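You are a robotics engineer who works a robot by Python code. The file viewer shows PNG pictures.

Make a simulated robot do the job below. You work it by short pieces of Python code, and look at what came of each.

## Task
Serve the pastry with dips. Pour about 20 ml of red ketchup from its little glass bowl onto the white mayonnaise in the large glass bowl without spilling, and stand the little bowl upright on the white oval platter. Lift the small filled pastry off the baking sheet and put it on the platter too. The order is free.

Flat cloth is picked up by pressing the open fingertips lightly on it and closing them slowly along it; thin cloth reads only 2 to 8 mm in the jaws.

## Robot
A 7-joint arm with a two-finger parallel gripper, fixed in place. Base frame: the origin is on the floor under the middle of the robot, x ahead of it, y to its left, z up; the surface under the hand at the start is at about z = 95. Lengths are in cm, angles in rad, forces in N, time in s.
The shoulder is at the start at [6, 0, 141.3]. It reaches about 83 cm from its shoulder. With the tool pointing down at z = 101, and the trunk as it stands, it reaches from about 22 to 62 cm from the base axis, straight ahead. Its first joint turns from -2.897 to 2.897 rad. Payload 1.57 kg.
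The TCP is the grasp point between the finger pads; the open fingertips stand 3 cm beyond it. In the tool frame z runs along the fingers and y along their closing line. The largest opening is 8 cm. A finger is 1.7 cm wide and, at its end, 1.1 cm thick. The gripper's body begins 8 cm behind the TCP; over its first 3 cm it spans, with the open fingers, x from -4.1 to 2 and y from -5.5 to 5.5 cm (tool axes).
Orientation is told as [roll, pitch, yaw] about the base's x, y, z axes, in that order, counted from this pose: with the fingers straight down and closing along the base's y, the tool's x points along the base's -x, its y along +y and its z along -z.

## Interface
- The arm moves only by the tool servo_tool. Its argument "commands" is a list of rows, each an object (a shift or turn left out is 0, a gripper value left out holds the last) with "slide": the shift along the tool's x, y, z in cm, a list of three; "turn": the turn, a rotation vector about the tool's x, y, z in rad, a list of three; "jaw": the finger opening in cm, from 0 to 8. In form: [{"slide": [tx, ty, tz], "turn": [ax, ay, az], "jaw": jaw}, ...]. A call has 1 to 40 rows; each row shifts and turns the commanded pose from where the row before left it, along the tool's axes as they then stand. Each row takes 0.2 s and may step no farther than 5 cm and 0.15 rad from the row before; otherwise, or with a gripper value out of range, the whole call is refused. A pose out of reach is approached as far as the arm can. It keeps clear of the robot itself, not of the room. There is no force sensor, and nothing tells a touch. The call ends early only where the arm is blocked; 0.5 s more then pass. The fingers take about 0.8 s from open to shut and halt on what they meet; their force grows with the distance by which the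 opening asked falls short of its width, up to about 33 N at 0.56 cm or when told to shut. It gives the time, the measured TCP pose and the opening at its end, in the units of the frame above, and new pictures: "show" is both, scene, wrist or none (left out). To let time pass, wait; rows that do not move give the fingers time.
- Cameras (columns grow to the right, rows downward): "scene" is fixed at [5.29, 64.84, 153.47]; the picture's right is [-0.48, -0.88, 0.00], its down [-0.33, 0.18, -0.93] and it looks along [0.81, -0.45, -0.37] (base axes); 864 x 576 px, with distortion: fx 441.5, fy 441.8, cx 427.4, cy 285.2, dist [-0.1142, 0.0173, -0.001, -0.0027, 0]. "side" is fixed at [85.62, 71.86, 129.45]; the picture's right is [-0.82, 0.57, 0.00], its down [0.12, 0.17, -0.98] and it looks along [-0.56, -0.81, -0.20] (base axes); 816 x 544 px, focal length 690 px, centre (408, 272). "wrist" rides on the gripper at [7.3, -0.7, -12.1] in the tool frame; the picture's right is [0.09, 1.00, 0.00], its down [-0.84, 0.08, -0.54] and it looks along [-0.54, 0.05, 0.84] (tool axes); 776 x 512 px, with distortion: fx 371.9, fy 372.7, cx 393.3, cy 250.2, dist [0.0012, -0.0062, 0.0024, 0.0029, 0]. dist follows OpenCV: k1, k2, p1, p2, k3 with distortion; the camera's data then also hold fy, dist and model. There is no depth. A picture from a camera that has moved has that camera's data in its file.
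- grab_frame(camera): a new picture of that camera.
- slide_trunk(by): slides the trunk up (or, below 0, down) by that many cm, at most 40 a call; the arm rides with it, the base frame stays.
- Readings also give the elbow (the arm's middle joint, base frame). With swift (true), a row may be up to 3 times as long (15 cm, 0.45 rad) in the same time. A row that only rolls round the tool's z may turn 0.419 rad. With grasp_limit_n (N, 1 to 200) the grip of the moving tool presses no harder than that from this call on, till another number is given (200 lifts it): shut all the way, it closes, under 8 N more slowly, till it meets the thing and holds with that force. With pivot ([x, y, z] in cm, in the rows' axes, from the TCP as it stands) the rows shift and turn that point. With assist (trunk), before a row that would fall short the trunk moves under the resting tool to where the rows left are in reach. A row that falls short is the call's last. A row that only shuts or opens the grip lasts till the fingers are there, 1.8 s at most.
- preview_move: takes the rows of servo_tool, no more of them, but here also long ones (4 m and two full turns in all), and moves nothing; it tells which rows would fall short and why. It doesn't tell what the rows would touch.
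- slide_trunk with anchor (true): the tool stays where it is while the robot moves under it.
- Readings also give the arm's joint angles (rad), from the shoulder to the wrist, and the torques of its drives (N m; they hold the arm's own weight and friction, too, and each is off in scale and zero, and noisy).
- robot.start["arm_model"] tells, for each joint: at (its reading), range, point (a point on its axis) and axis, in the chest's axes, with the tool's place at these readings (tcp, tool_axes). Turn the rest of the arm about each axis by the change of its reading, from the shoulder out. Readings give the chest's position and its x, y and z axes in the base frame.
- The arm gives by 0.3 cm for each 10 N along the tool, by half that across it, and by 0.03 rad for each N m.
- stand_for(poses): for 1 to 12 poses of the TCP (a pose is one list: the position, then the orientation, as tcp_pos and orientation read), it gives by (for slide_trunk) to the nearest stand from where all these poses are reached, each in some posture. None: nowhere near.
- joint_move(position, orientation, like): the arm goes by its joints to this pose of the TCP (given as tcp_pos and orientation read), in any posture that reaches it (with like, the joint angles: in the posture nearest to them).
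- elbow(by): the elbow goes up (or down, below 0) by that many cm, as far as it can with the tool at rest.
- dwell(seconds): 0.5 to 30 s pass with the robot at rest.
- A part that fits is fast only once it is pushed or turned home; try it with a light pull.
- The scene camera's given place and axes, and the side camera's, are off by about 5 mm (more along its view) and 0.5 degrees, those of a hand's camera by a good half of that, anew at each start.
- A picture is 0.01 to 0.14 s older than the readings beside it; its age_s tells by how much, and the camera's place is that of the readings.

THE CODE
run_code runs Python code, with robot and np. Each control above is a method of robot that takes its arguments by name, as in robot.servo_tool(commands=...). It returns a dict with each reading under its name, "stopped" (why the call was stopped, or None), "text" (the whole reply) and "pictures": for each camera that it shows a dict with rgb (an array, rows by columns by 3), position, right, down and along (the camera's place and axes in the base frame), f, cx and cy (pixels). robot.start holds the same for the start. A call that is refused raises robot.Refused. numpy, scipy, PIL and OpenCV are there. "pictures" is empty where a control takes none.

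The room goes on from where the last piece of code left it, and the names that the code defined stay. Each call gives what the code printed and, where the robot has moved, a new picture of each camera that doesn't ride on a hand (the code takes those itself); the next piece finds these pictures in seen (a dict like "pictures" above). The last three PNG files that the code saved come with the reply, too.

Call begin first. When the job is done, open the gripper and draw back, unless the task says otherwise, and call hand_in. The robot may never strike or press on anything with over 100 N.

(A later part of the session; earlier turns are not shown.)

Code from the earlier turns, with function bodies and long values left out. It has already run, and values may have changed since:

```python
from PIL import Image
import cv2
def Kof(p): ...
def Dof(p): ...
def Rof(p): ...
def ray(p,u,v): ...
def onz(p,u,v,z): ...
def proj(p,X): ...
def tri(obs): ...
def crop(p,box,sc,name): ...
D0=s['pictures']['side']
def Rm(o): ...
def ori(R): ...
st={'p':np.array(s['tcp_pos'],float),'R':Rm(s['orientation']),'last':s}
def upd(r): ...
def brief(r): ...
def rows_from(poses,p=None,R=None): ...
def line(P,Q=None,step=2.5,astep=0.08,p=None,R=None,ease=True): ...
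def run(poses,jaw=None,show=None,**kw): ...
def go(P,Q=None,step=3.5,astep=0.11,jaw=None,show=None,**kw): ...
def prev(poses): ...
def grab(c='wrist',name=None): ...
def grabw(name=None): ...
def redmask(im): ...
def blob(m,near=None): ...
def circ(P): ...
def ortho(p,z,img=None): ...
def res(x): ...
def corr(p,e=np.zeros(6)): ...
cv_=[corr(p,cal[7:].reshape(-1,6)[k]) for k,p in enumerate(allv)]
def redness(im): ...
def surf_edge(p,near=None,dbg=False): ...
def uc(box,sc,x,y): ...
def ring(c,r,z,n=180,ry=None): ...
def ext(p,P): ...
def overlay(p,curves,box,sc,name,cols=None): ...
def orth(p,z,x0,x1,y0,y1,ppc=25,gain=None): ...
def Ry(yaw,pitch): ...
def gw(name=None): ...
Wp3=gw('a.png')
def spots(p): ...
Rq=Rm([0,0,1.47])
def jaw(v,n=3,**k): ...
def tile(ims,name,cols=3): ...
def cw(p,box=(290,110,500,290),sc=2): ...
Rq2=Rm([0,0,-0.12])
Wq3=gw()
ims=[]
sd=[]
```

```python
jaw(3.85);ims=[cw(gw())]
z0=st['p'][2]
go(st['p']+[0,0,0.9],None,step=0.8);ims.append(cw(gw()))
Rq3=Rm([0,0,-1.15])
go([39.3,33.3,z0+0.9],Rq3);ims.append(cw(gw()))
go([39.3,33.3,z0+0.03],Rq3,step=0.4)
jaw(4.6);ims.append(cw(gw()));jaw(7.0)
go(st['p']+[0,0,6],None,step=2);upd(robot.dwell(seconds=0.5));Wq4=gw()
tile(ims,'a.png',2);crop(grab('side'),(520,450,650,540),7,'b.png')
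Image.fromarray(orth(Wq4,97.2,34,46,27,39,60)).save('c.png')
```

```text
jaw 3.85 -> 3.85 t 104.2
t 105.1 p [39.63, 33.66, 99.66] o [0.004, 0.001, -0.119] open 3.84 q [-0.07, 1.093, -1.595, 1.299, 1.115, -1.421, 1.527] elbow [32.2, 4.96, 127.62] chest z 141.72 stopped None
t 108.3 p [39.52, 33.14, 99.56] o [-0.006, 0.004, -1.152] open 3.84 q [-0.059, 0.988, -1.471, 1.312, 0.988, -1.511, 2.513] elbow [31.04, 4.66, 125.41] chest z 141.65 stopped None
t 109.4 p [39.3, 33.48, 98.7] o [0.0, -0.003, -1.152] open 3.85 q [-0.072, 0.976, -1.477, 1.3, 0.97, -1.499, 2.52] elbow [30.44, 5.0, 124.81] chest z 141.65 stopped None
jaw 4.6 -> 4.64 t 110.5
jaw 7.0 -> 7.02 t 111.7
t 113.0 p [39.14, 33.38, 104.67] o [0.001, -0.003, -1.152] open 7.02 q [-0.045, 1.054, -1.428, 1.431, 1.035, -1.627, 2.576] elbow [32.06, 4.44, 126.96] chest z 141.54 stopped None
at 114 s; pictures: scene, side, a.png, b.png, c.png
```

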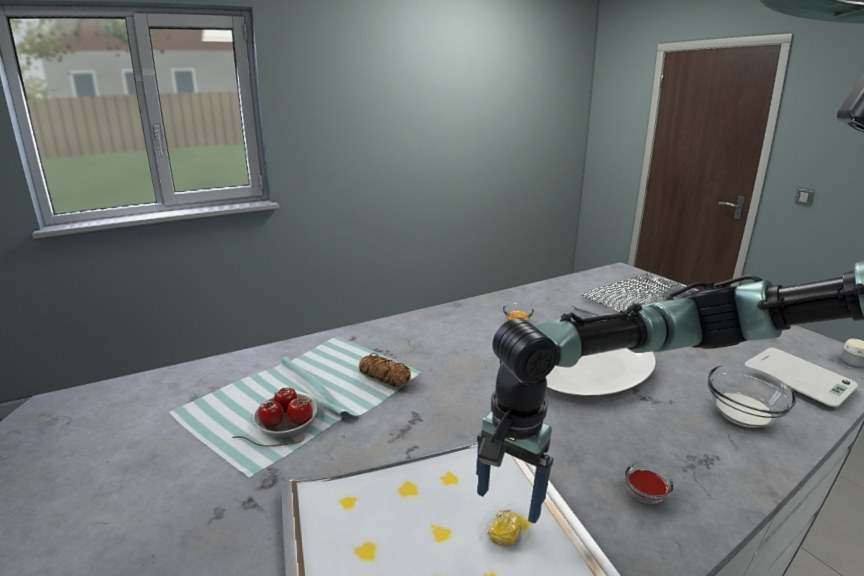

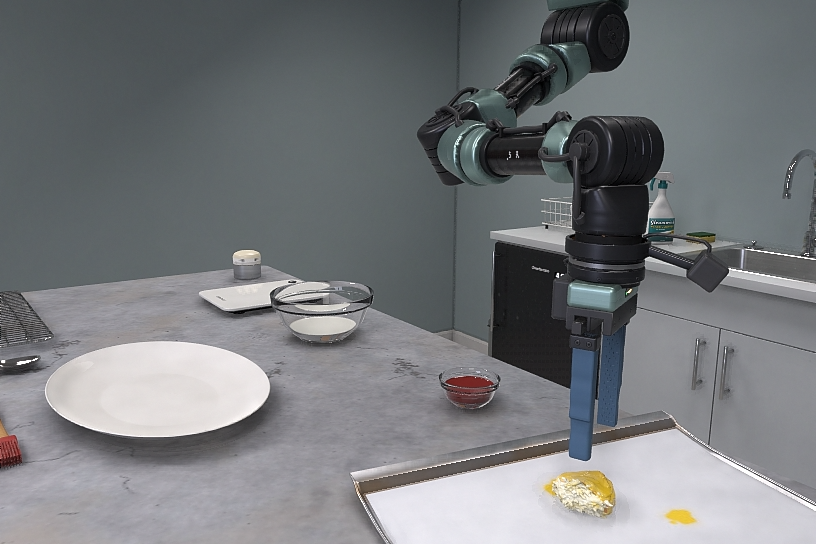

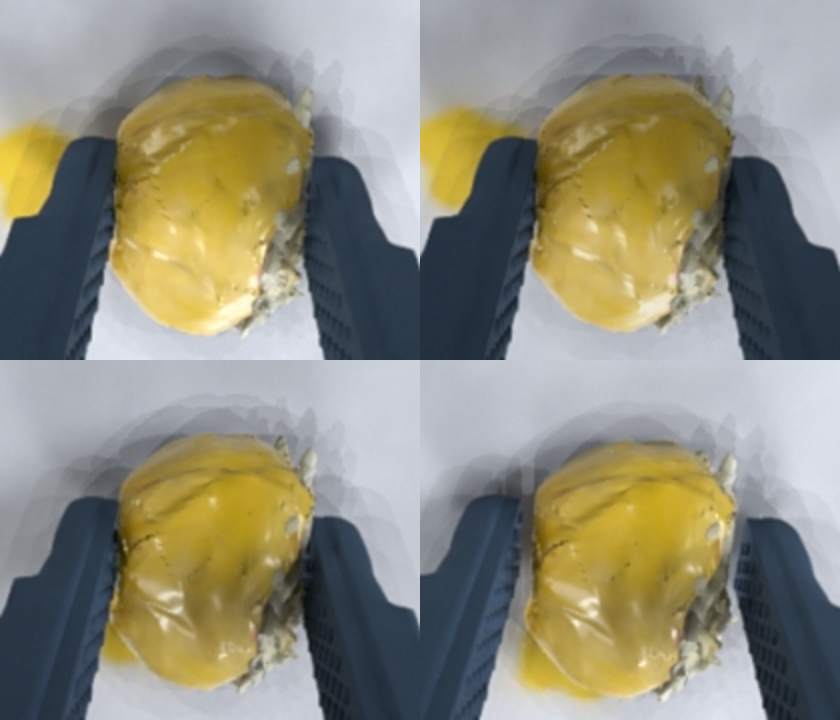

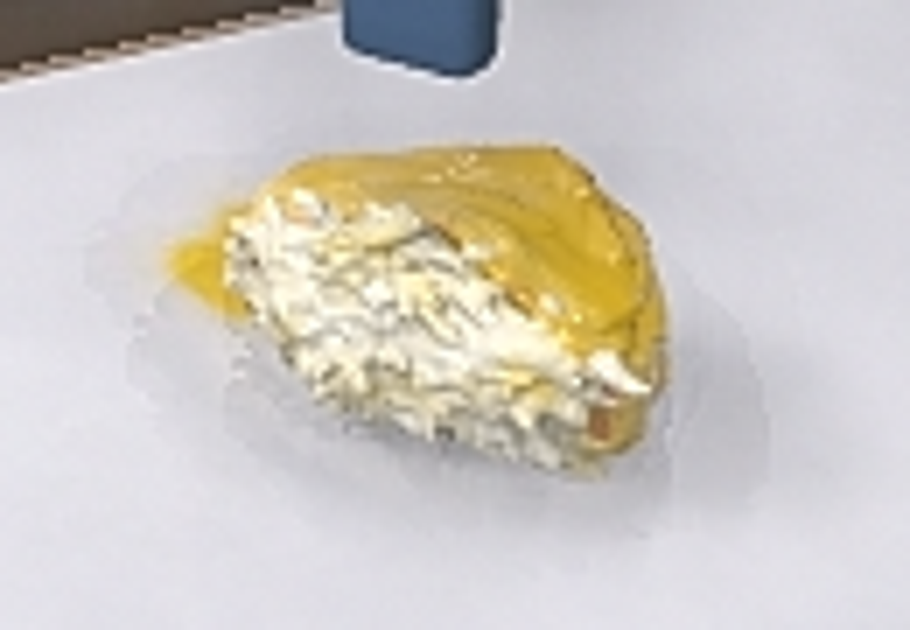

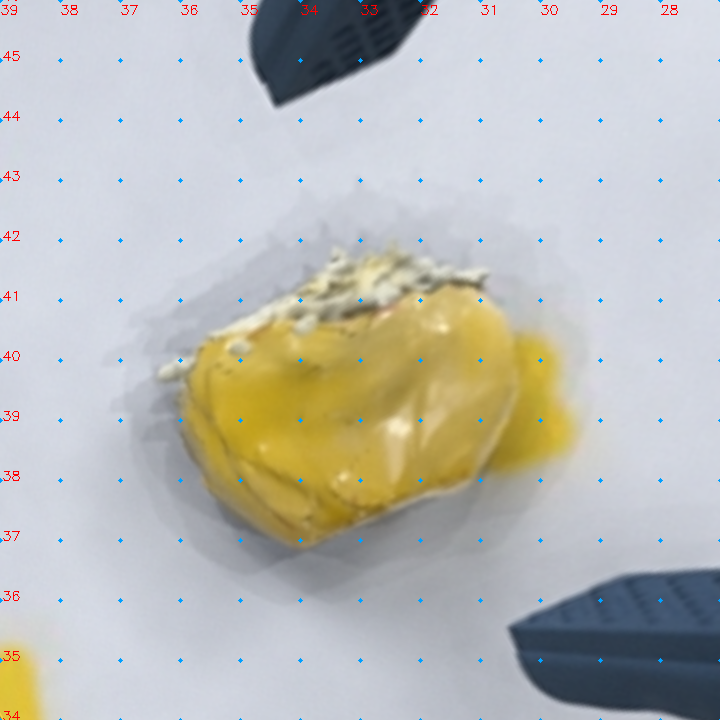

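```python
Rq4=Rm([0,0,0.33])
go([39.55,33.2,104.5],Rq4,jaw=7.4)
go([39.55,33.2,98.8],Rq4,step=1.5)
ims=[]
for v in (5.6,5.0,4.5,4.05):
    jaw(v);ims.append(cw(gw()))
z0=st['p'][2]
go(st['p']+[0,0,0.9],None,step=0.8)
Rq5=Rm([0,0,-0.95])
go([38.8,33.0,z0+0.9],Rq5)
go([38.8,33.0,z0+0.03],Rq5,step=0.4);ims.append(cw(gw()))
jaw(4.8);ims.append(cw(gw()));jaw(7.0)
go(st['p']+[0,0,6],None,step=2)
Rq6=Rm([0,0,0.62])
go([38.8,33.0,104.8],Rq6)
upd(robot.dwell(seconds=0.5));Wq5=gw()
tile(ims,'a.png',3);crop(grab('side'),(520,450,650,540),7,'b.png')
Image.fromarray(orth(Wq5,97.3,33,45,27,39,60)).save('c.png')
```

```text
t 118.1 p [39.71, 33.19, 104.42] o [0.0, -0.002, 0.328] open 7.42 q [-0.031, 1.18, -1.588, 1.414, 1.183, -1.494, 1.133] elbow [33.7, 3.89, 130.45] chest z 141.75 stopped None
t 119.6 p [39.54, 33.19, 98.76] o [-0.001, -0.002, 0.328] open 7.42 q [-0.061, 1.11, -1.648, 1.307, 1.134, -1.386, 1.098] elbow [32.12, 4.22, 128.25] chest z 141.7 stopped None
jaw 5.6 -> 5.52 t 121.6
jaw 5.0 -> 5.07 t 123.2
jaw 4.5 -> 4.53 t 124.9
jaw 4.05 -> 4.1 t 126.6
t 127.4 p [39.54, 33.16, 99.8] o [0.0, -0.002, 0.328] open 4.09 q [-0.052, 1.121, -1.639, 1.332, 1.14, -1.407, 1.108] elbow [32.72, 4.36, 128.32] chest z 141.7 stopped None
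t 131.5 p [38.72, 33.08, 99.67] o [-0.004, -0.001, -0.945] open 4.09 q [-0.044, 0.995, -1.497, 1.36, 0.997, -1.518, 2.34] elbow [31.11, 4.03, 125.23] chest z 141.56 stopped None
t 132.8 p [38.91, 32.9, 98.8] o [0.005, 0.006, -0.955] open 4.08 q [-0.038, 0.981, -1.503, 1.349, 0.981, -1.497, 2.339] elbow [30.77, 4.15, 125.07] chest z 141.56 stopped None
jaw 4.8 -> 4.8 t 133.9
jaw 7.0 -> 6.98 t 135.1
t 136.5 p [38.82, 33.08, 104.8] o [0.006, 0.006, -0.954] open 6.98 q [-0.016, 1.051, -1.443, 1.47, 1.04, -1.623, 2.389] elbow [32.14, 3.25, 127.0] chest z 141.79 stopped None
t 141.2 p [38.82, 32.87, 104.89] o [-0.006, 0.007, 0.622] open 6.98 q [-0.019, 1.199, -1.606, 1.456, 1.206, -1.504, 0.873] elbow [33.8, 3.49, 130.83] chest z 141.75 stopped None
at 142 s; pictures: scene, side, a.png, b.png, c.png
```

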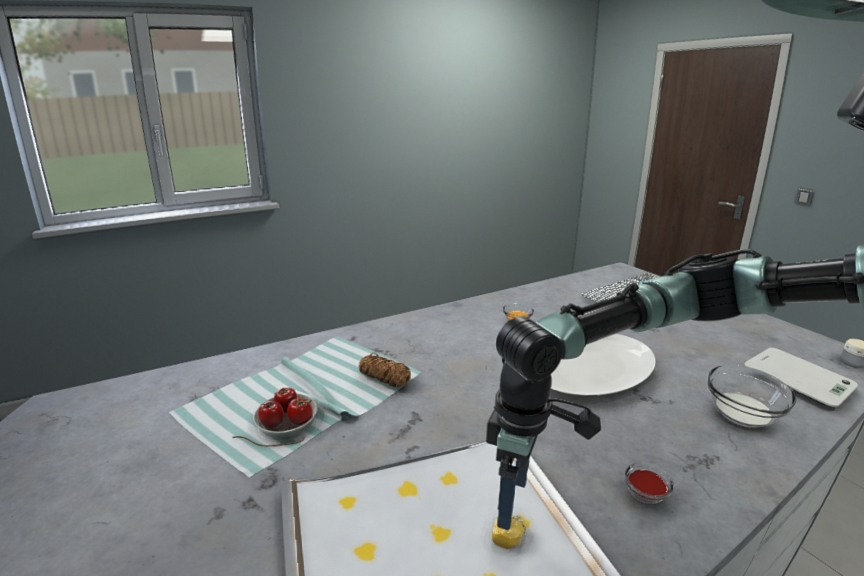

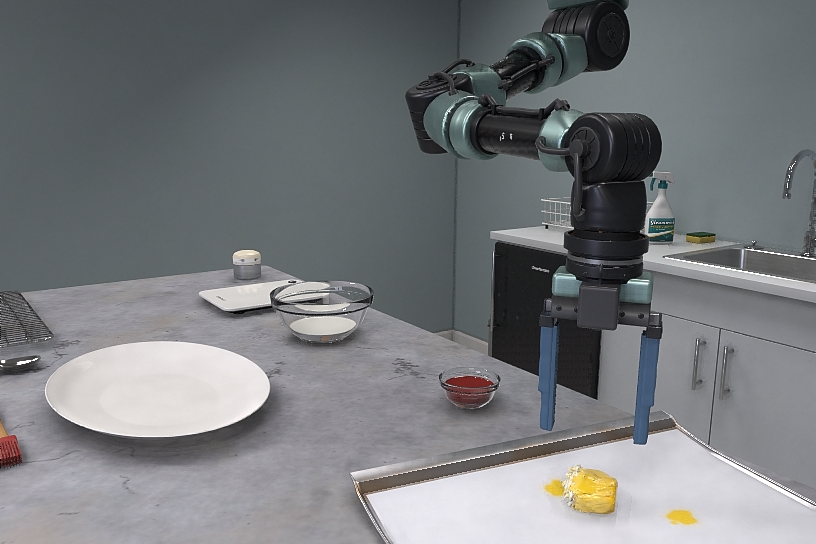

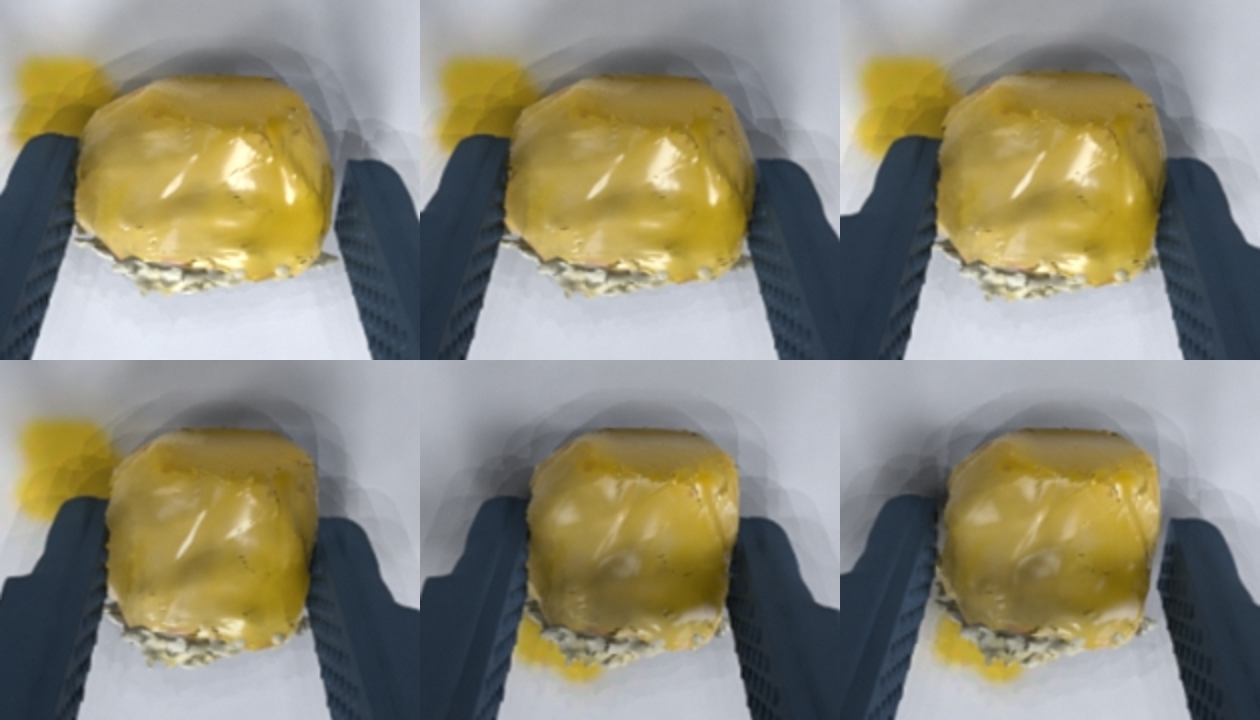

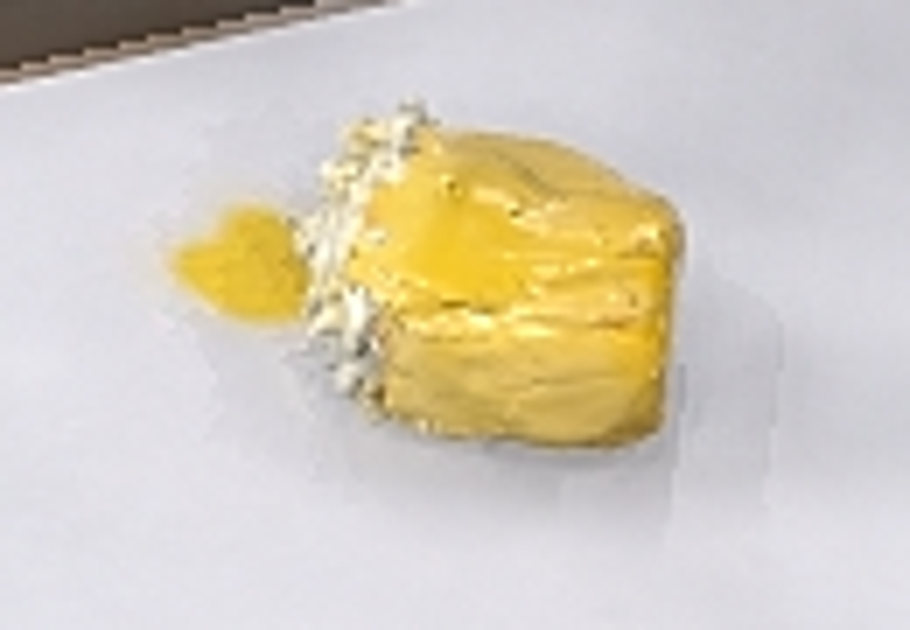

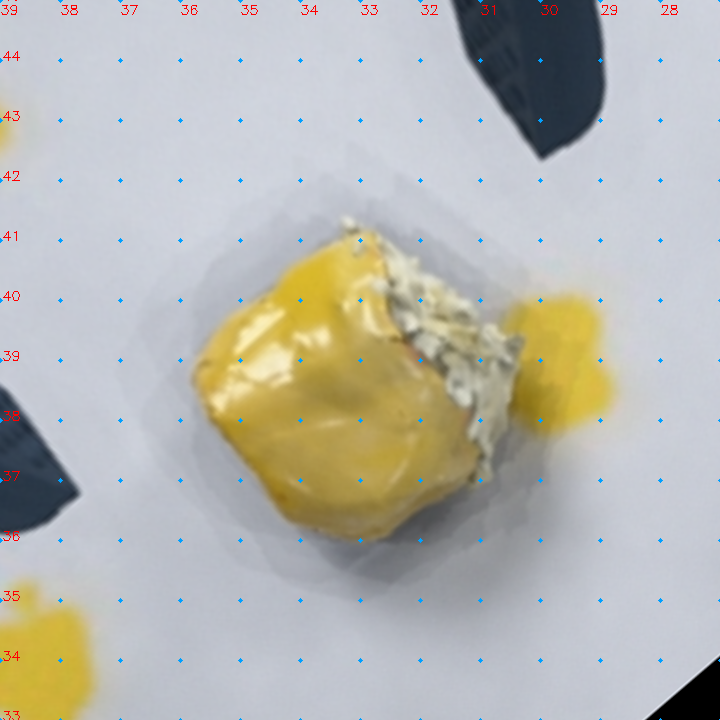

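```python
go([38.6,32.75,98.95],Rq6,step=1.5)
ims=[]
for v in (5.2,4.6,4.15,3.75):
    jaw(v);ims.append(cw(gw()))
jaw(4.6);ims.append(cw(gw()));jaw(7.0)
go(st['p']+[0,0,6],None,step=2)
upd(robot.dwell(seconds=0.5));Wq6=gw()
tile(ims,'a.png',3);crop(grab('side'),(520,450,650,540),7,'b.png')
r=upd(robot.slide_trunk(by=-8,anchor=True));brief(r)
Rpick=Rm([0,0.8,-0.95])
prev([(np.array([38.6,32.75,104]),Rm([0,0,-0.95])),(np.array([38.6,32.75,104])-4*Rpick[:,2],Rpick),(np.array([38.6,32.75,97.8]),Rpick)])
Image.fromarray(orth(Wq6,97.3,33,45,27,39,60)).save('c.png')
```

```text
t 143.3 p [38.67, 32.91, 98.95] o [-0.002, -0.003, 0.624] open 6.98 q [-0.042, 1.114, -1.672, 1.354, 1.136, -1.388, 0.838] elbow [32.78, 3.94, 128.01] chest z 141.59 stopped None
jaw 5.2 -> 5.31 t 145.5
jaw 4.6 -> 4.62 t 147.5
jaw 4.15 -> 4.17 t 149.1
jaw 3.75 -> 3.7 t 150.7
jaw 4.6 -> 4.62 t 151.9
jaw 7.0 -> 7.02 t 153.1
t 154.5 p [38.55, 32.89, 104.9] o [0.0, -0.003, 0.62] open 7.02 q [-0.005, 1.199, -1.614, 1.485, 1.201, -1.497, 0.89] elbow [33.65, 3.17, 130.76] chest z 141.63 stopped None
t 156.8 p [38.65, 32.96, 104.98] o [0.0, -0.004, 0.623] open 7.02 q [0.007, 1.321, -1.515, 1.576, 1.316, -1.623, 0.934] elbow [35.18, 2.63, 126.62] chest z 133.96 stopped None
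every row is in reach
at 157 s; pictures: scene, side, a.png, b.png, c.png
```

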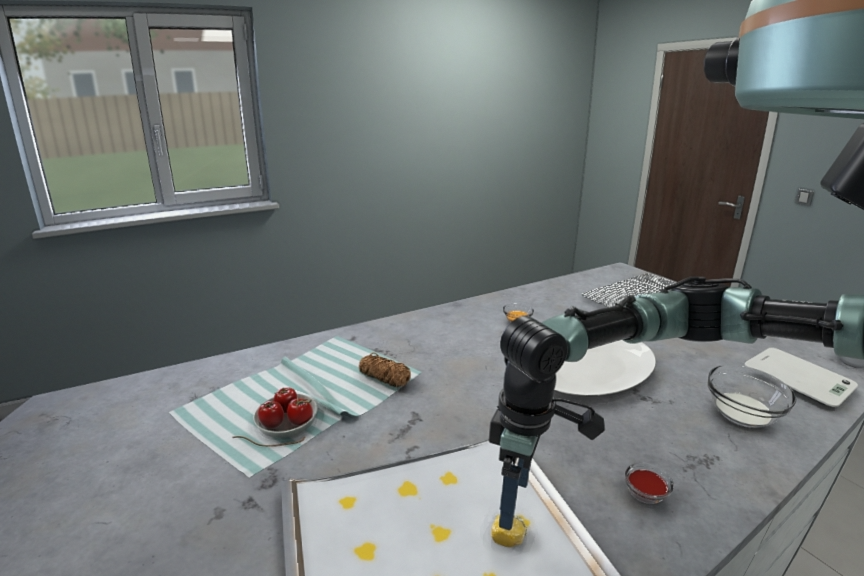

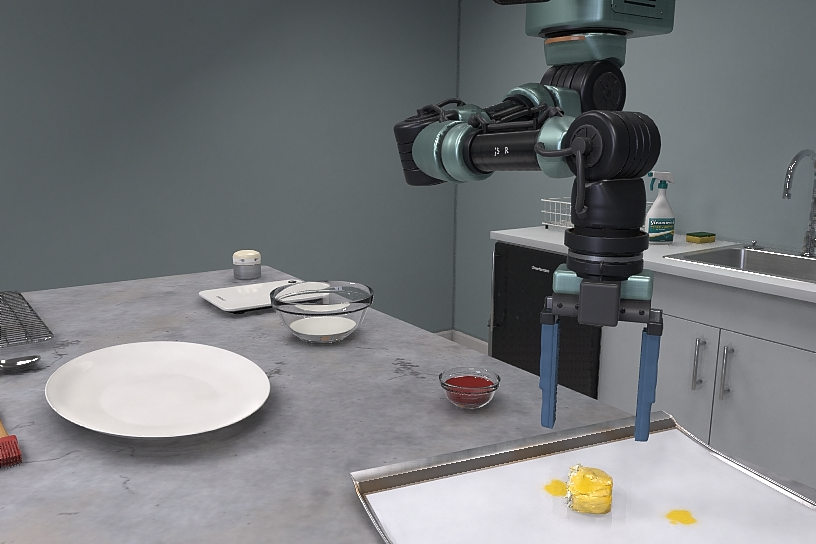

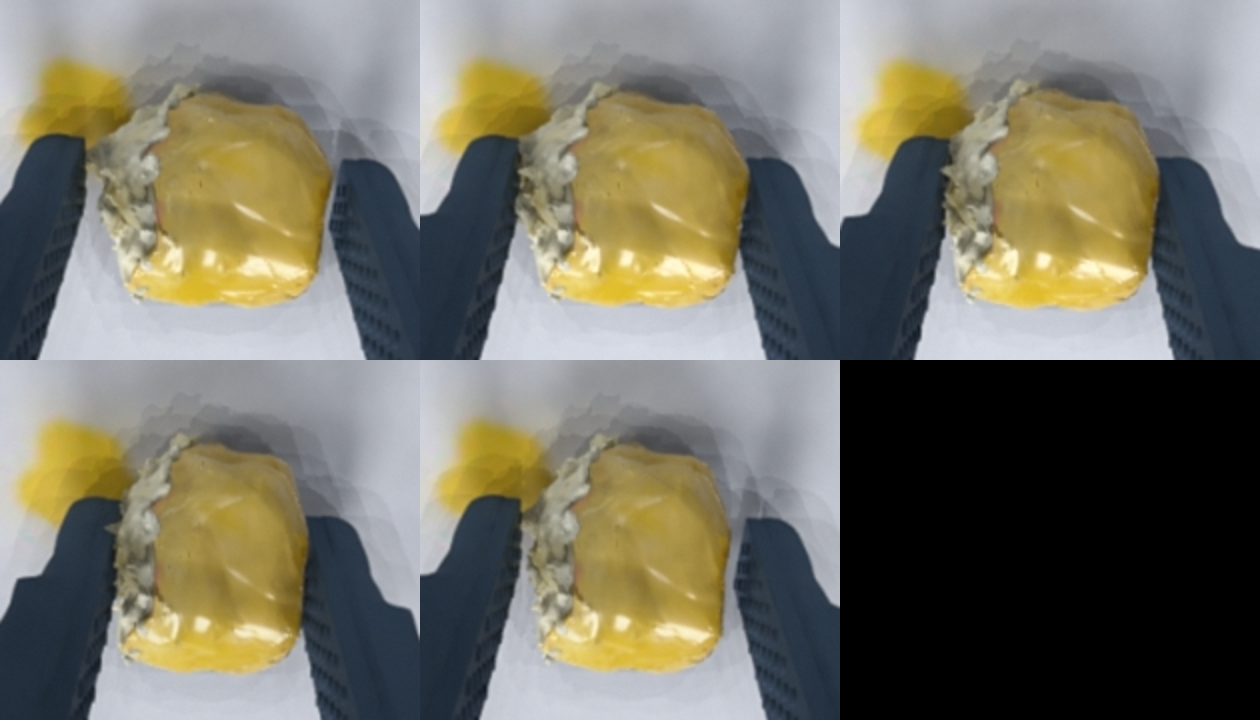

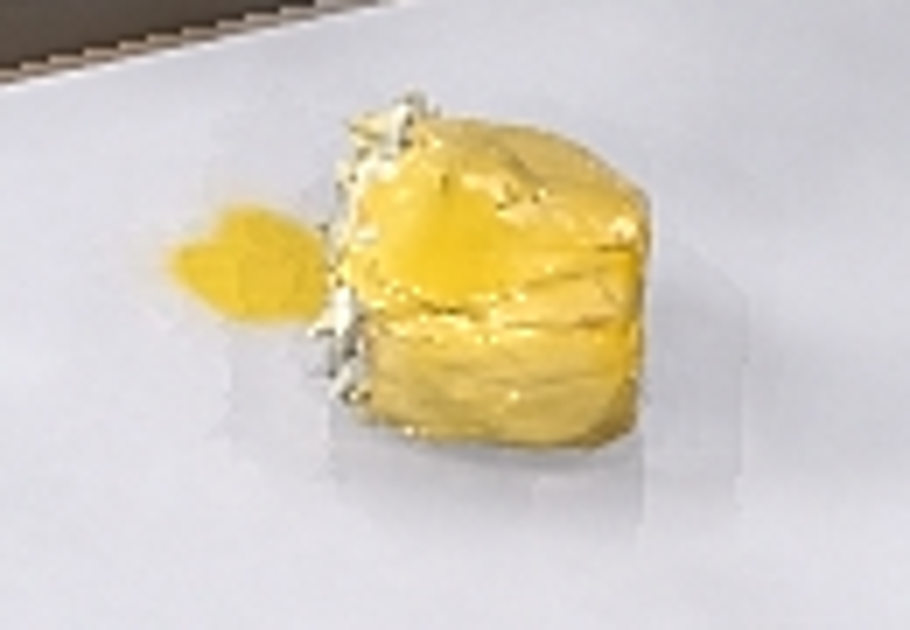

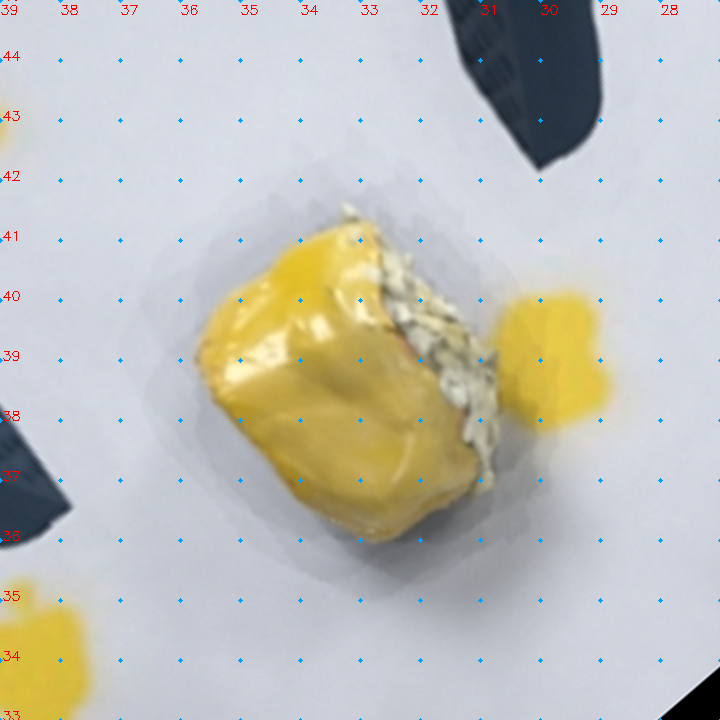

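```python
go([38.5,32.8,105],Rm([0,0,-0.95]))
Cq=np.array([38.45,32.9,97.3]);Gq=Cq-1.8*Rpick[:,2]
go(Gq-6*Rpick[:,2]+[0,0,1],Rpick);upd(robot.dwell(seconds=0.5));Wq7=gw('a.png')
Image.fromarray(orth(Wq7,97.3,33,45,27,39,60)).save('c.png')
```

```text
t 161.6 p [38.46, 32.87, 104.86] o [-0.002, -0.001, -0.951] open 7.02 q [-0.01, 1.199, -1.389, 1.574, 1.196, -1.742, 2.47] elbow [33.95, 3.3, 123.24] chest z 133.79 stopped None
t 164.4 p [41.63, 28.27, 103.86] o [0.004, 0.802, -0.952] open 7.02 q [0.351, 0.876, -1.164, 1.415, 1.585, -1.557, 1.866] elbow [29.25, -5.68, 115.23] chest z 133.71 stopped None
at 165 s; pictures: scene, side, a.png, c.png
```

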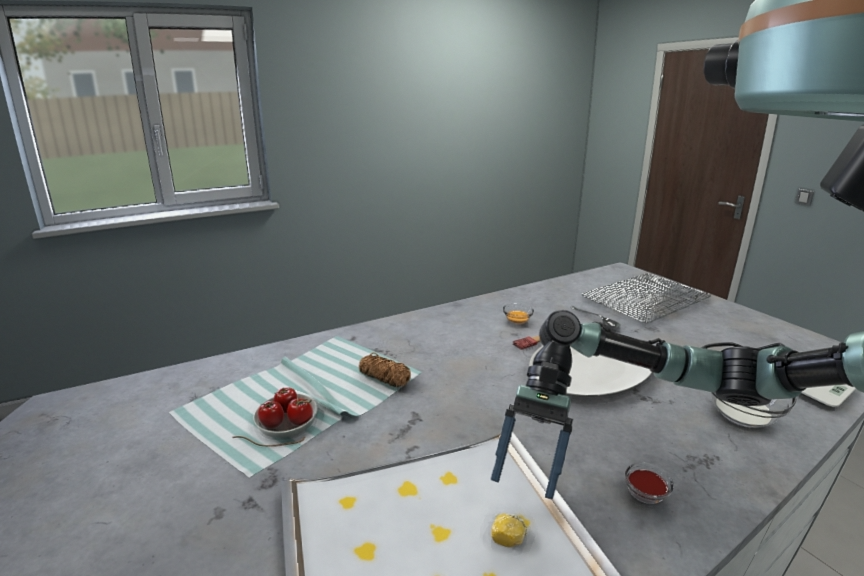

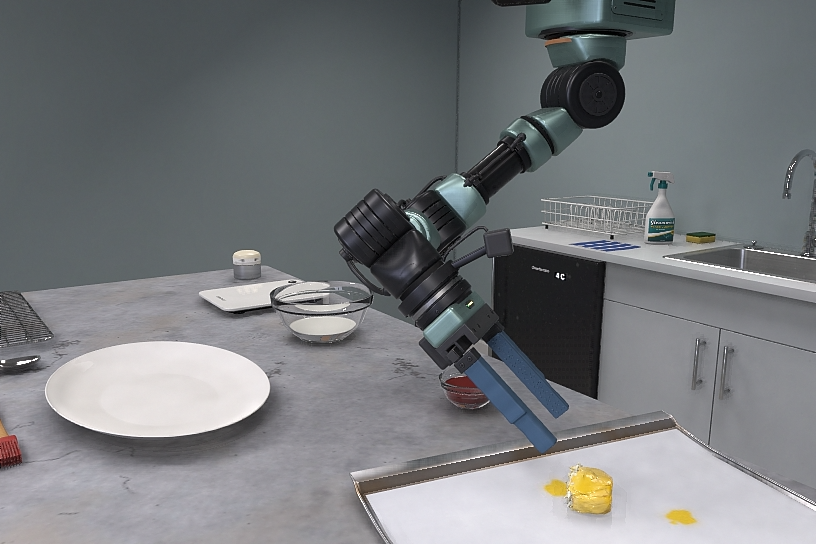

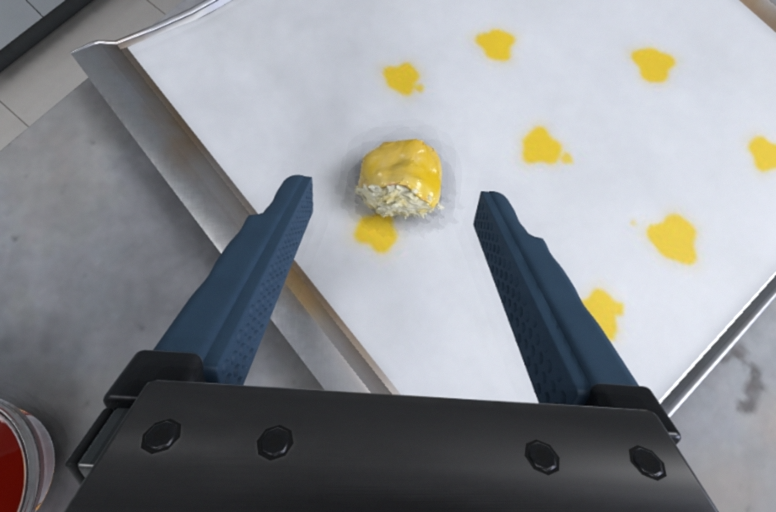

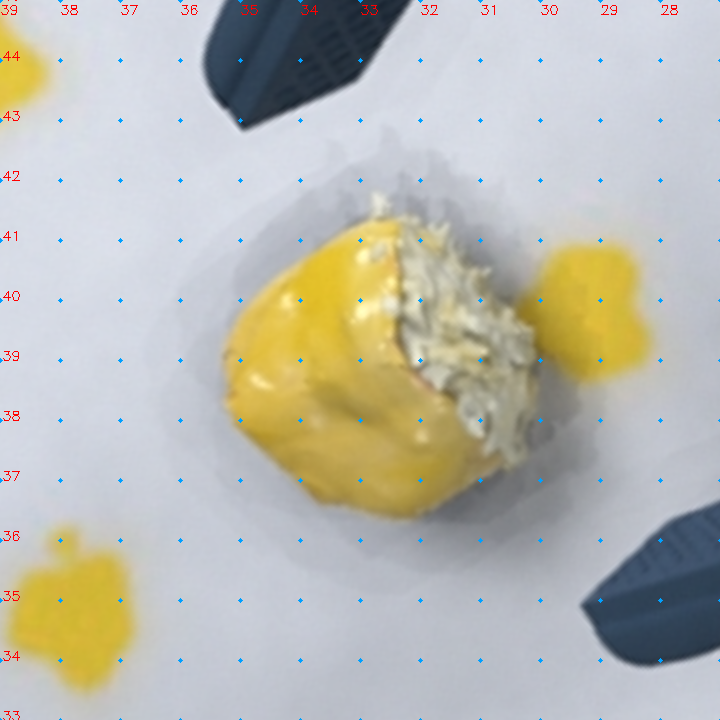

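```python
r=upd(robot.elbow(by=8));brief(r)
Cq=np.array([38.7,32.8,97.35]);Gq=Cq-1.8*Rpick[:,2]
go(Gq+[0,0,0.5]-1.0*Rpick[:,2],Rpick,step=1.5)
go(Gq,Rpick,step=0.6)
ims=[];
for v in (5.4,):
    jaw(v);ims.append(cw(gw()))
tile(ims,'a.png',1);crop(grab('side'),(520,430,650,540),7,'b.png')
```

```text
t 166.1 p [41.62, 28.28, 103.83] o [0.002, 0.801, -0.951] open 7.02 q [0.421, 1.227, -1.628, 1.414, 2.023, -1.208, 1.78] elbow [32.98, -8.76, 123.47] chest z 133.84 stopped None
t 167.8 p [39.97, 31.2, 99.68] o [-0.002, 0.802, -0.946] open 7.02 q [0.346, 1.15, -1.653, 1.361, 1.967, -1.145, 1.768] elbow [32.8, -6.08, 121.37] chest z 133.84 stopped None
t 169.0 p [39.32, 31.65, 98.82] o [0.0, 0.802, -0.952] open 7.02 q [0.333, 1.148, -1.682, 1.358, 1.976, -1.107, 1.766] elbow [32.83, -6.05, 120.82] chest z 133.74 stopped None
jaw 5.4 -> 5.44 t 170.7
at 171 s; pictures: scene, side, a.png, b.png
```

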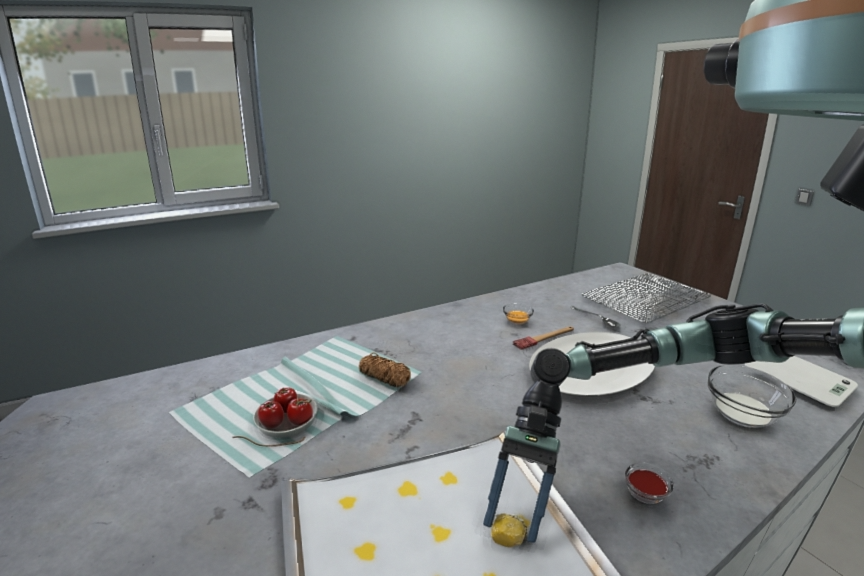

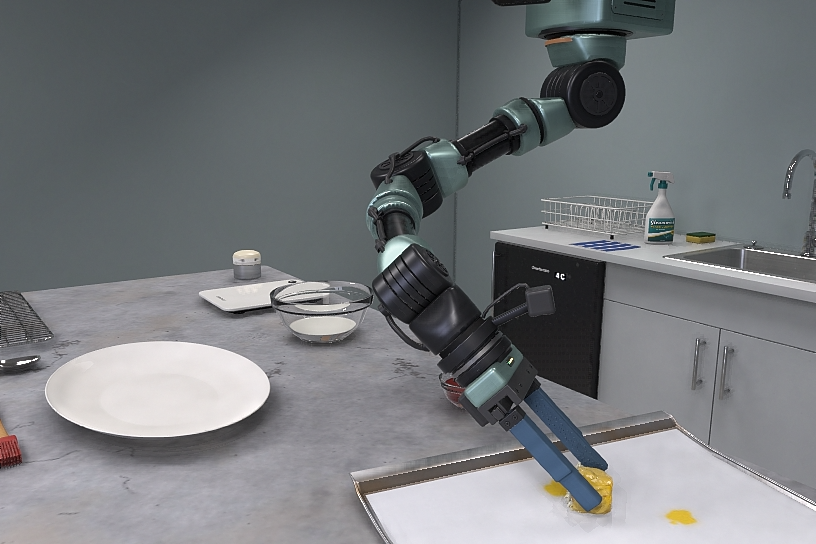

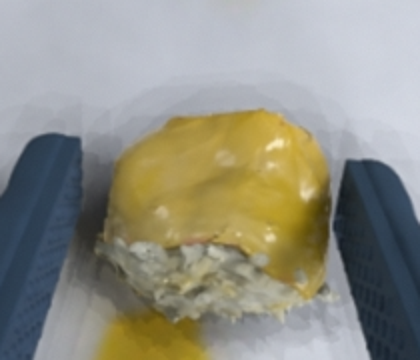

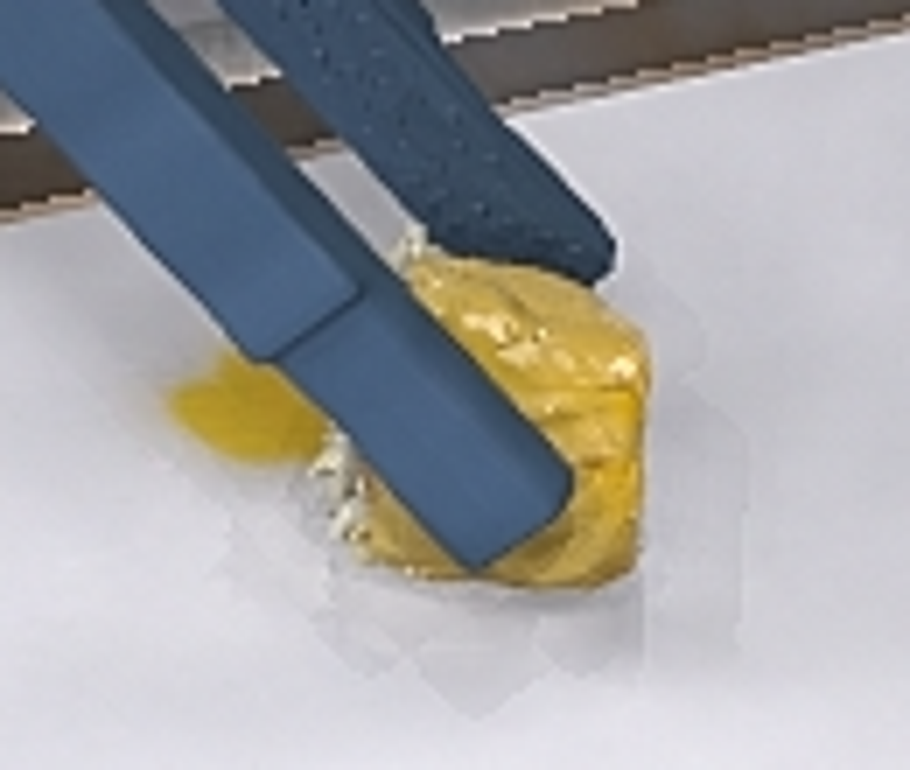

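```python
r=upd(robot.servo_tool(commands=[{'slide':[0,0.17,0.3]},{}]));brief(r)
ims=[]
for v in (4.9,4.5,4.1):
    jaw(v);ims.append(cw(gw()))
Gq_real=st['p'].copy();Rq_real=st['R'].copy()
go(st['p']+[0,0,1.5],None,step=0.7);ims.append(cw(gw()))
go(st['p']+[0,0,4.5],None,step=1.5);ims.append(cw(gw()))
tile(ims,'a.png',3);crop(grab('side'),(520,370,650,480),7,'b.png')
```

```text
t 171.5 p [39.34, 31.85, 98.53] o [0.0, 0.802, -0.952] open 5.44 q [0.325, 1.143, -1.682, 1.349, 1.972, -1.101, 1.766] elbow [32.62, -5.28, 120.94] chest z 133.74 stopped None
jaw 4.9 -> 4.97 t 172.9
jaw 4.5 -> 4.49 t 174.5
jaw 4.1 -> 3.87 t 176.2
t 177.5 p [39.35, 31.97, 100.03] o [0.001, 0.802, -0.951] open 4.07 q [0.337, 1.166, -1.669, 1.386, 1.974, -1.114, 1.798] elbow [33.0, -6.26, 121.44] chest z 133.74 stopped None
t 178.8 p [39.31, 32.0, 104.39] o [0.001, 0.802, -0.951] open 4.07 q [0.358, 1.227, -1.62, 1.47, 1.986, -1.15, 1.887] elbow [33.45, -7.15, 123.43] chest z 133.74 stopped None
at 179 s; pictures: scene, side, a.png, b.png
```

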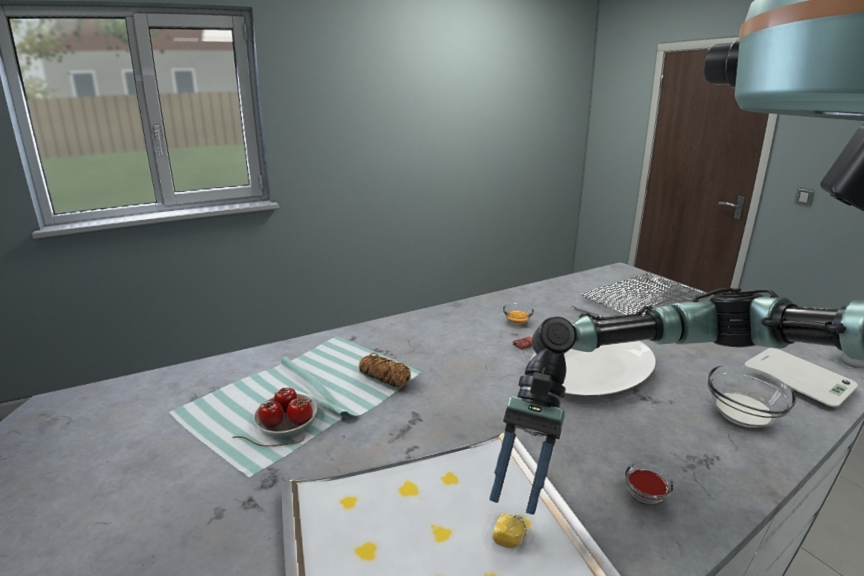

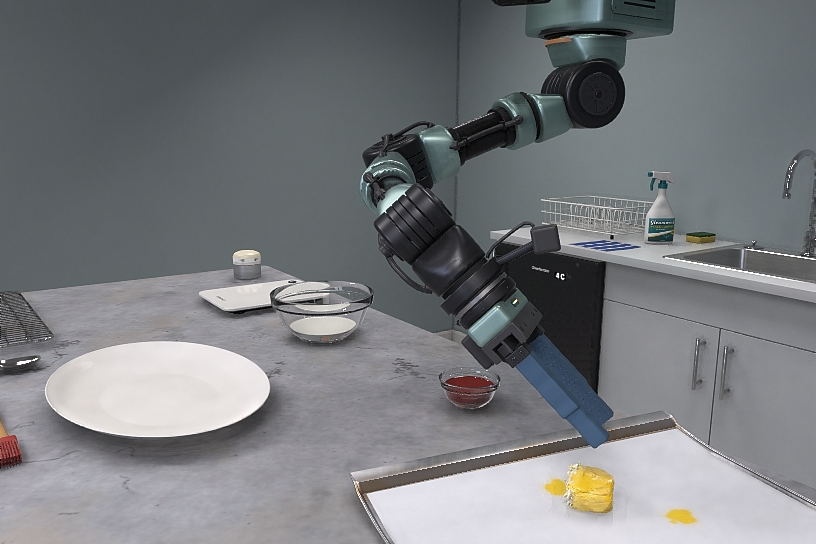

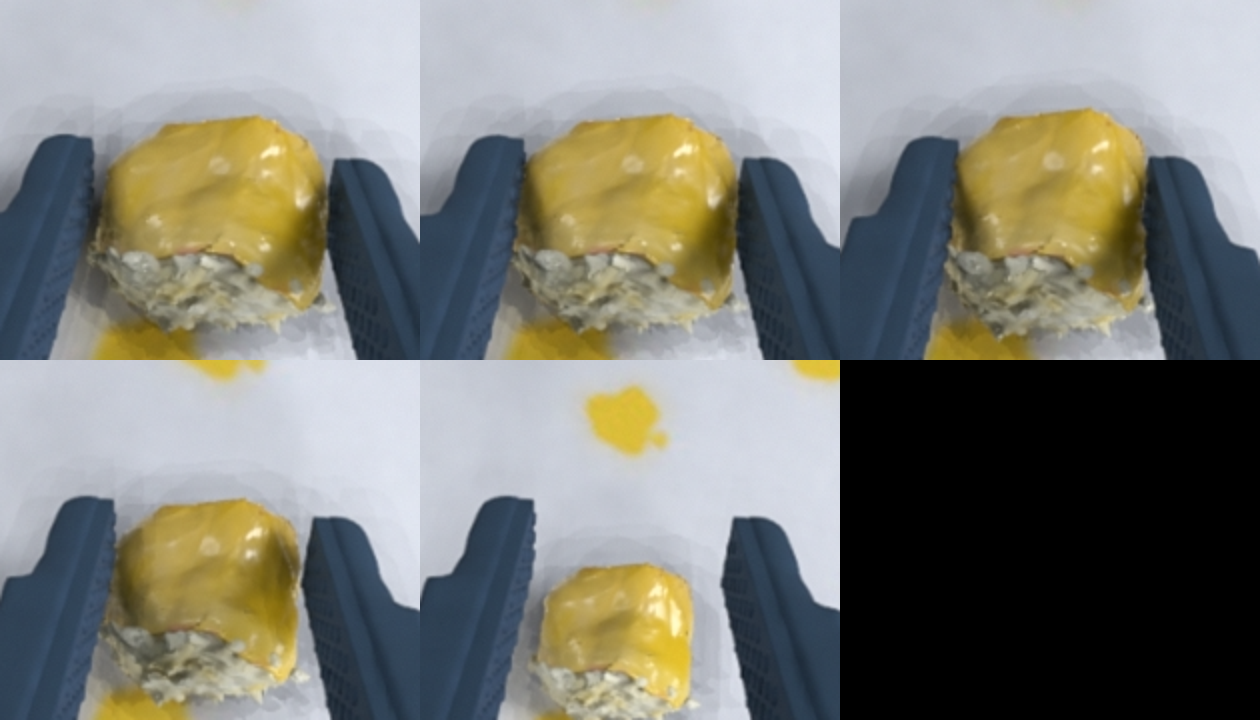

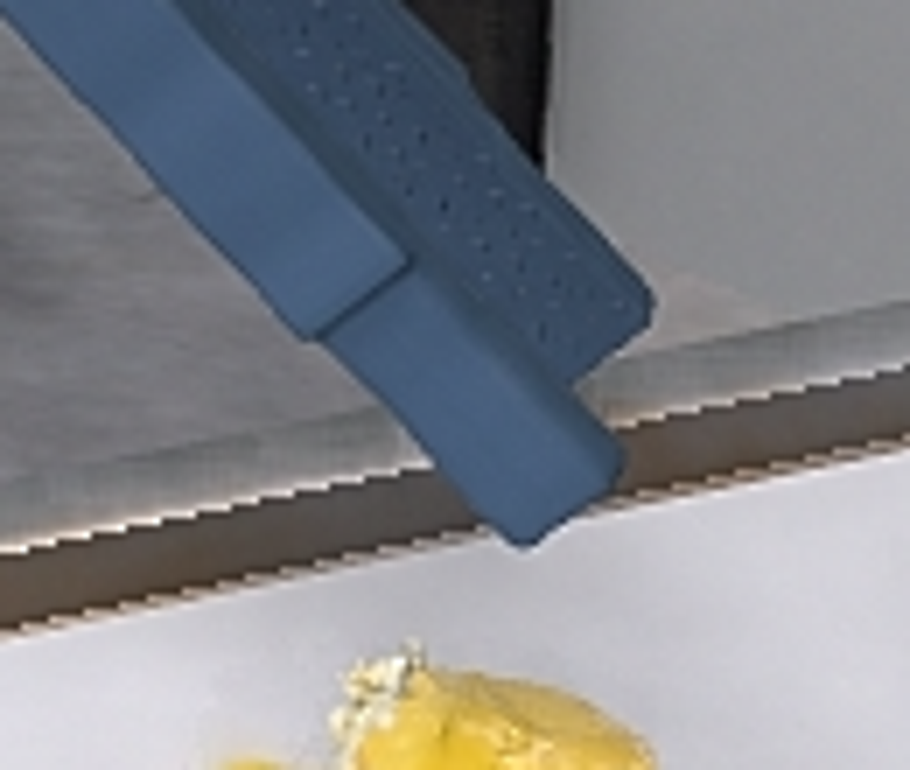

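```python
def trace(v,lim,n=8):
    out=[upd(robot.servo_tool(commands=[{'jaw':v,'slide':[0,0,0.0001]}],grasp_limit_n=lim))]
    for i in range(n): out.append(upd(robot.servo_tool(commands=[{}])))
    print(v,lim,[(round(r['time']-out[0]['time'],1),r['opening']) for r in out])
for v,l in [(5.4,200),(4.4,200),(4.0,200),(3.65,200),(5.0,200),(4.3,1),(3.7,1),(5.0,200),(3.7,1),(6.5,200)]: trace(v,l,5)
```

```text
5.4 200 [(0.0, 5.36), (0.3, 5.36), (0.6, 5.36), (0.9, 5.36), (1.2, 5.36), (1.5, 5.36)]
4.4 200 [(0.0, 4.35), (0.3, 4.35), (0.6, 4.35), (0.9, 4.35), (1.2, 4.35), (1.5, 4.35)]
4.0 200 [(0.0, 3.94), (0.3, 3.94), (0.6, 3.94), (0.9, 3.94), (1.2, 3.94), (1.5, 3.94)]
3.65 200 [(0.0, 3.65), (0.3, 3.65), (0.6, 3.65), (0.9, 3.65), (1.2, 3.65), (1.5, 3.65)]
5.0 200 [(0.0, 4.96), (0.3, 4.96), (0.6, 4.96), (0.9, 4.96), (1.2, 4.96), (1.5, 4.96)]
4.3 1 [(0.0, 4.12), (0.3, 4.12), (1.3, 4.25), (1.6, 4.25), (1.9, 4.25), (2.2, 4.25)]
3.7 1 [(0.0, 3.55), (0.3, 3.55), (1.0, 3.6), (1.8, 3.63), (2.1, 3.63), (2.4, 3.63)]
5.0 200 [(0.0, 5.03), (0.3, 5.03), (0.6, 5.03), (0.9, 5.03), (1.2, 5.03), (1.5, 5.03)]
3.7 1 [(0.0, 3.73), (0.3, 3.73), (0.6, 3.73), (0.9, 3.73), (1.2, 3.73), (1.5, 3.73)]
6.5 200 [(0.0, 6.55), (0.3, 6.55), (0.6, 6.55), (0.9, 6.55), (1.2, 6.55), (1.5, 6.55)]
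at 202 s; pictures: scene, side
```

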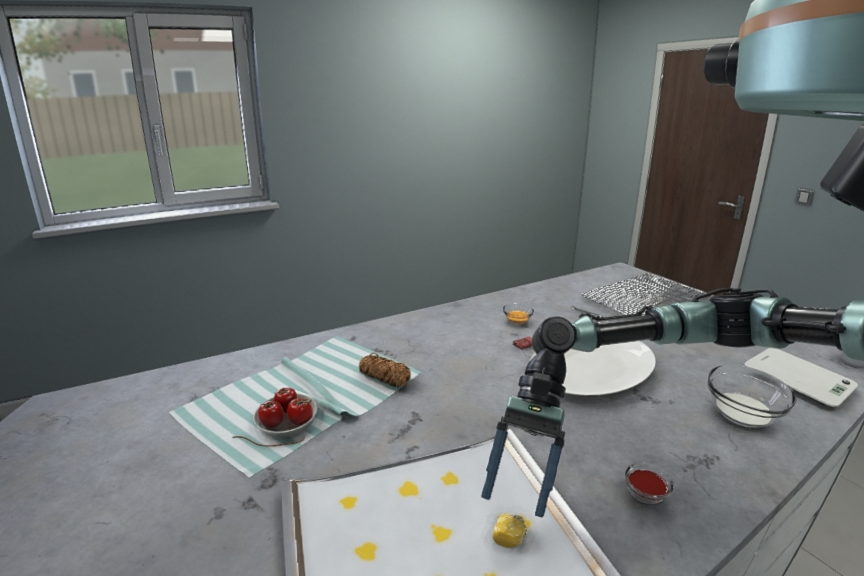

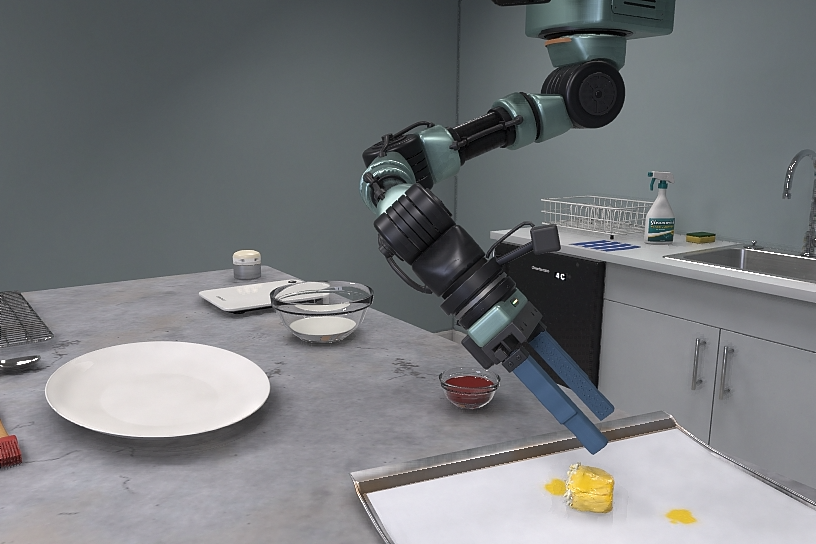

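```python
PV=[gw()]
go([38.6,32.8,104],Rm([0,0,-0.95]));upd(robot.dwell(seconds=0.5));PV.append(gw())
go([38.6,32.8,103.5],Rm([0,-0.6,-0.95]));upd(robot.dwell(seconds=0.5));PV.append(gw())
go([38.6,32.8,103.5],Rm([0,-0.6,0.62]));upd(robot.dwell(seconds=0.5));PV.append(gw())
go([38.6,32.8,104.5],Rm([0,0.2,0.62]));upd(robot.dwell(seconds=0.5));PV.append(gw())
def facing(p,C,half=3.5,ppc=55):
    # resample on the plane through C that faces the camera, vertical up
    d=np.array(C)-p['position'];d/=np.linalg.norm(d);rt=np.cross(d,[0,0,1.])
    if np.linalg.norm(rt)<0.4: rt=-p['right']+d*(p['right']@d)
    rt/=np.linalg.norm(rt);dn=np.cross(d,rt)
    a,b=np.meshgrid(np.arange(-half,half,1/ppc),np.arange(-half,half,1/ppc))
    uv=proj(p,(np.array(C)+a[...,None]*rt+b[...,None]*dn).reshape(-1,3)).reshape(*a.shape,2).astype(np.float32)
    im=cv2.remap(p['rgb'],uv[...,0],uv[...,1],cv2.INTER_CUBIC).copy()
    for i in range(-3,4):
        for j in range(-3,4): cv2.circle(im,(int((half+i)*ppc),int((half+j)*ppc)),2,(0,120,255),-1)
    cv2.putText(im,'el %d az %d'%(np.degrees(np.arcsin(-d[2])),np.degrees(np.arctan2(d[1],d[0]))),(4,16),0,0.5,(255,0,0),1)
    return im
def fixside(p):
    q=dict(p);q['cx']=p['cx']+3.2;q['cy']=p['cy']-0.5;return q
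tile([facing(p,[38.7,32.8,97.3]) for p in PV+[fixside(grab('side'))]],'a.png',3)
tile([facing(p,[39.5,30.1,97.3]) for p in [cv_[0],Wp3,cv_[9],cv_[10],cv_[5],fixside(D0)]],'b.png',3)
```

```text
t 204.9 p [38.62, 32.72, 104.12] o [0.004, 0.001, -0.954] open 6.55 q [-0.031, 1.641, -1.859, 1.569, 1.641, -1.281, 2.532] elbow [35.66, 3.74, 135.14] chest z 133.67 stopped None
t 207.6 p [38.53, 32.78, 103.5] o [-0.007, -0.603, -0.94] open 6.55 q [-0.476, 1.67, -2.107, 1.304, 1.555, -1.63, 2.691] elbow [31.46, 16.4, 135.12] chest z 133.73 stopped None
t 213.0 p [38.49, 32.83, 103.47] o [-0.003, -0.6, 0.619] open 6.55 q [0.028, 1.81, -2.129, 2.075, 0.792, -0.983, 1.799] elbow [35.56, 1.7, 139.3] chest z 133.45 stopped None
t 216.2 p [38.49, 32.97, 104.44] o [0.003, 0.199, 0.627] open 6.55 q [-0.176, 1.712, -1.991, 1.318, 1.974, -1.346, 0.747] elbow [34.97, 7.85, 136.61] chest z 133.36 stopped None
at 217 s; pictures: scene, side, a.png, b.png
```

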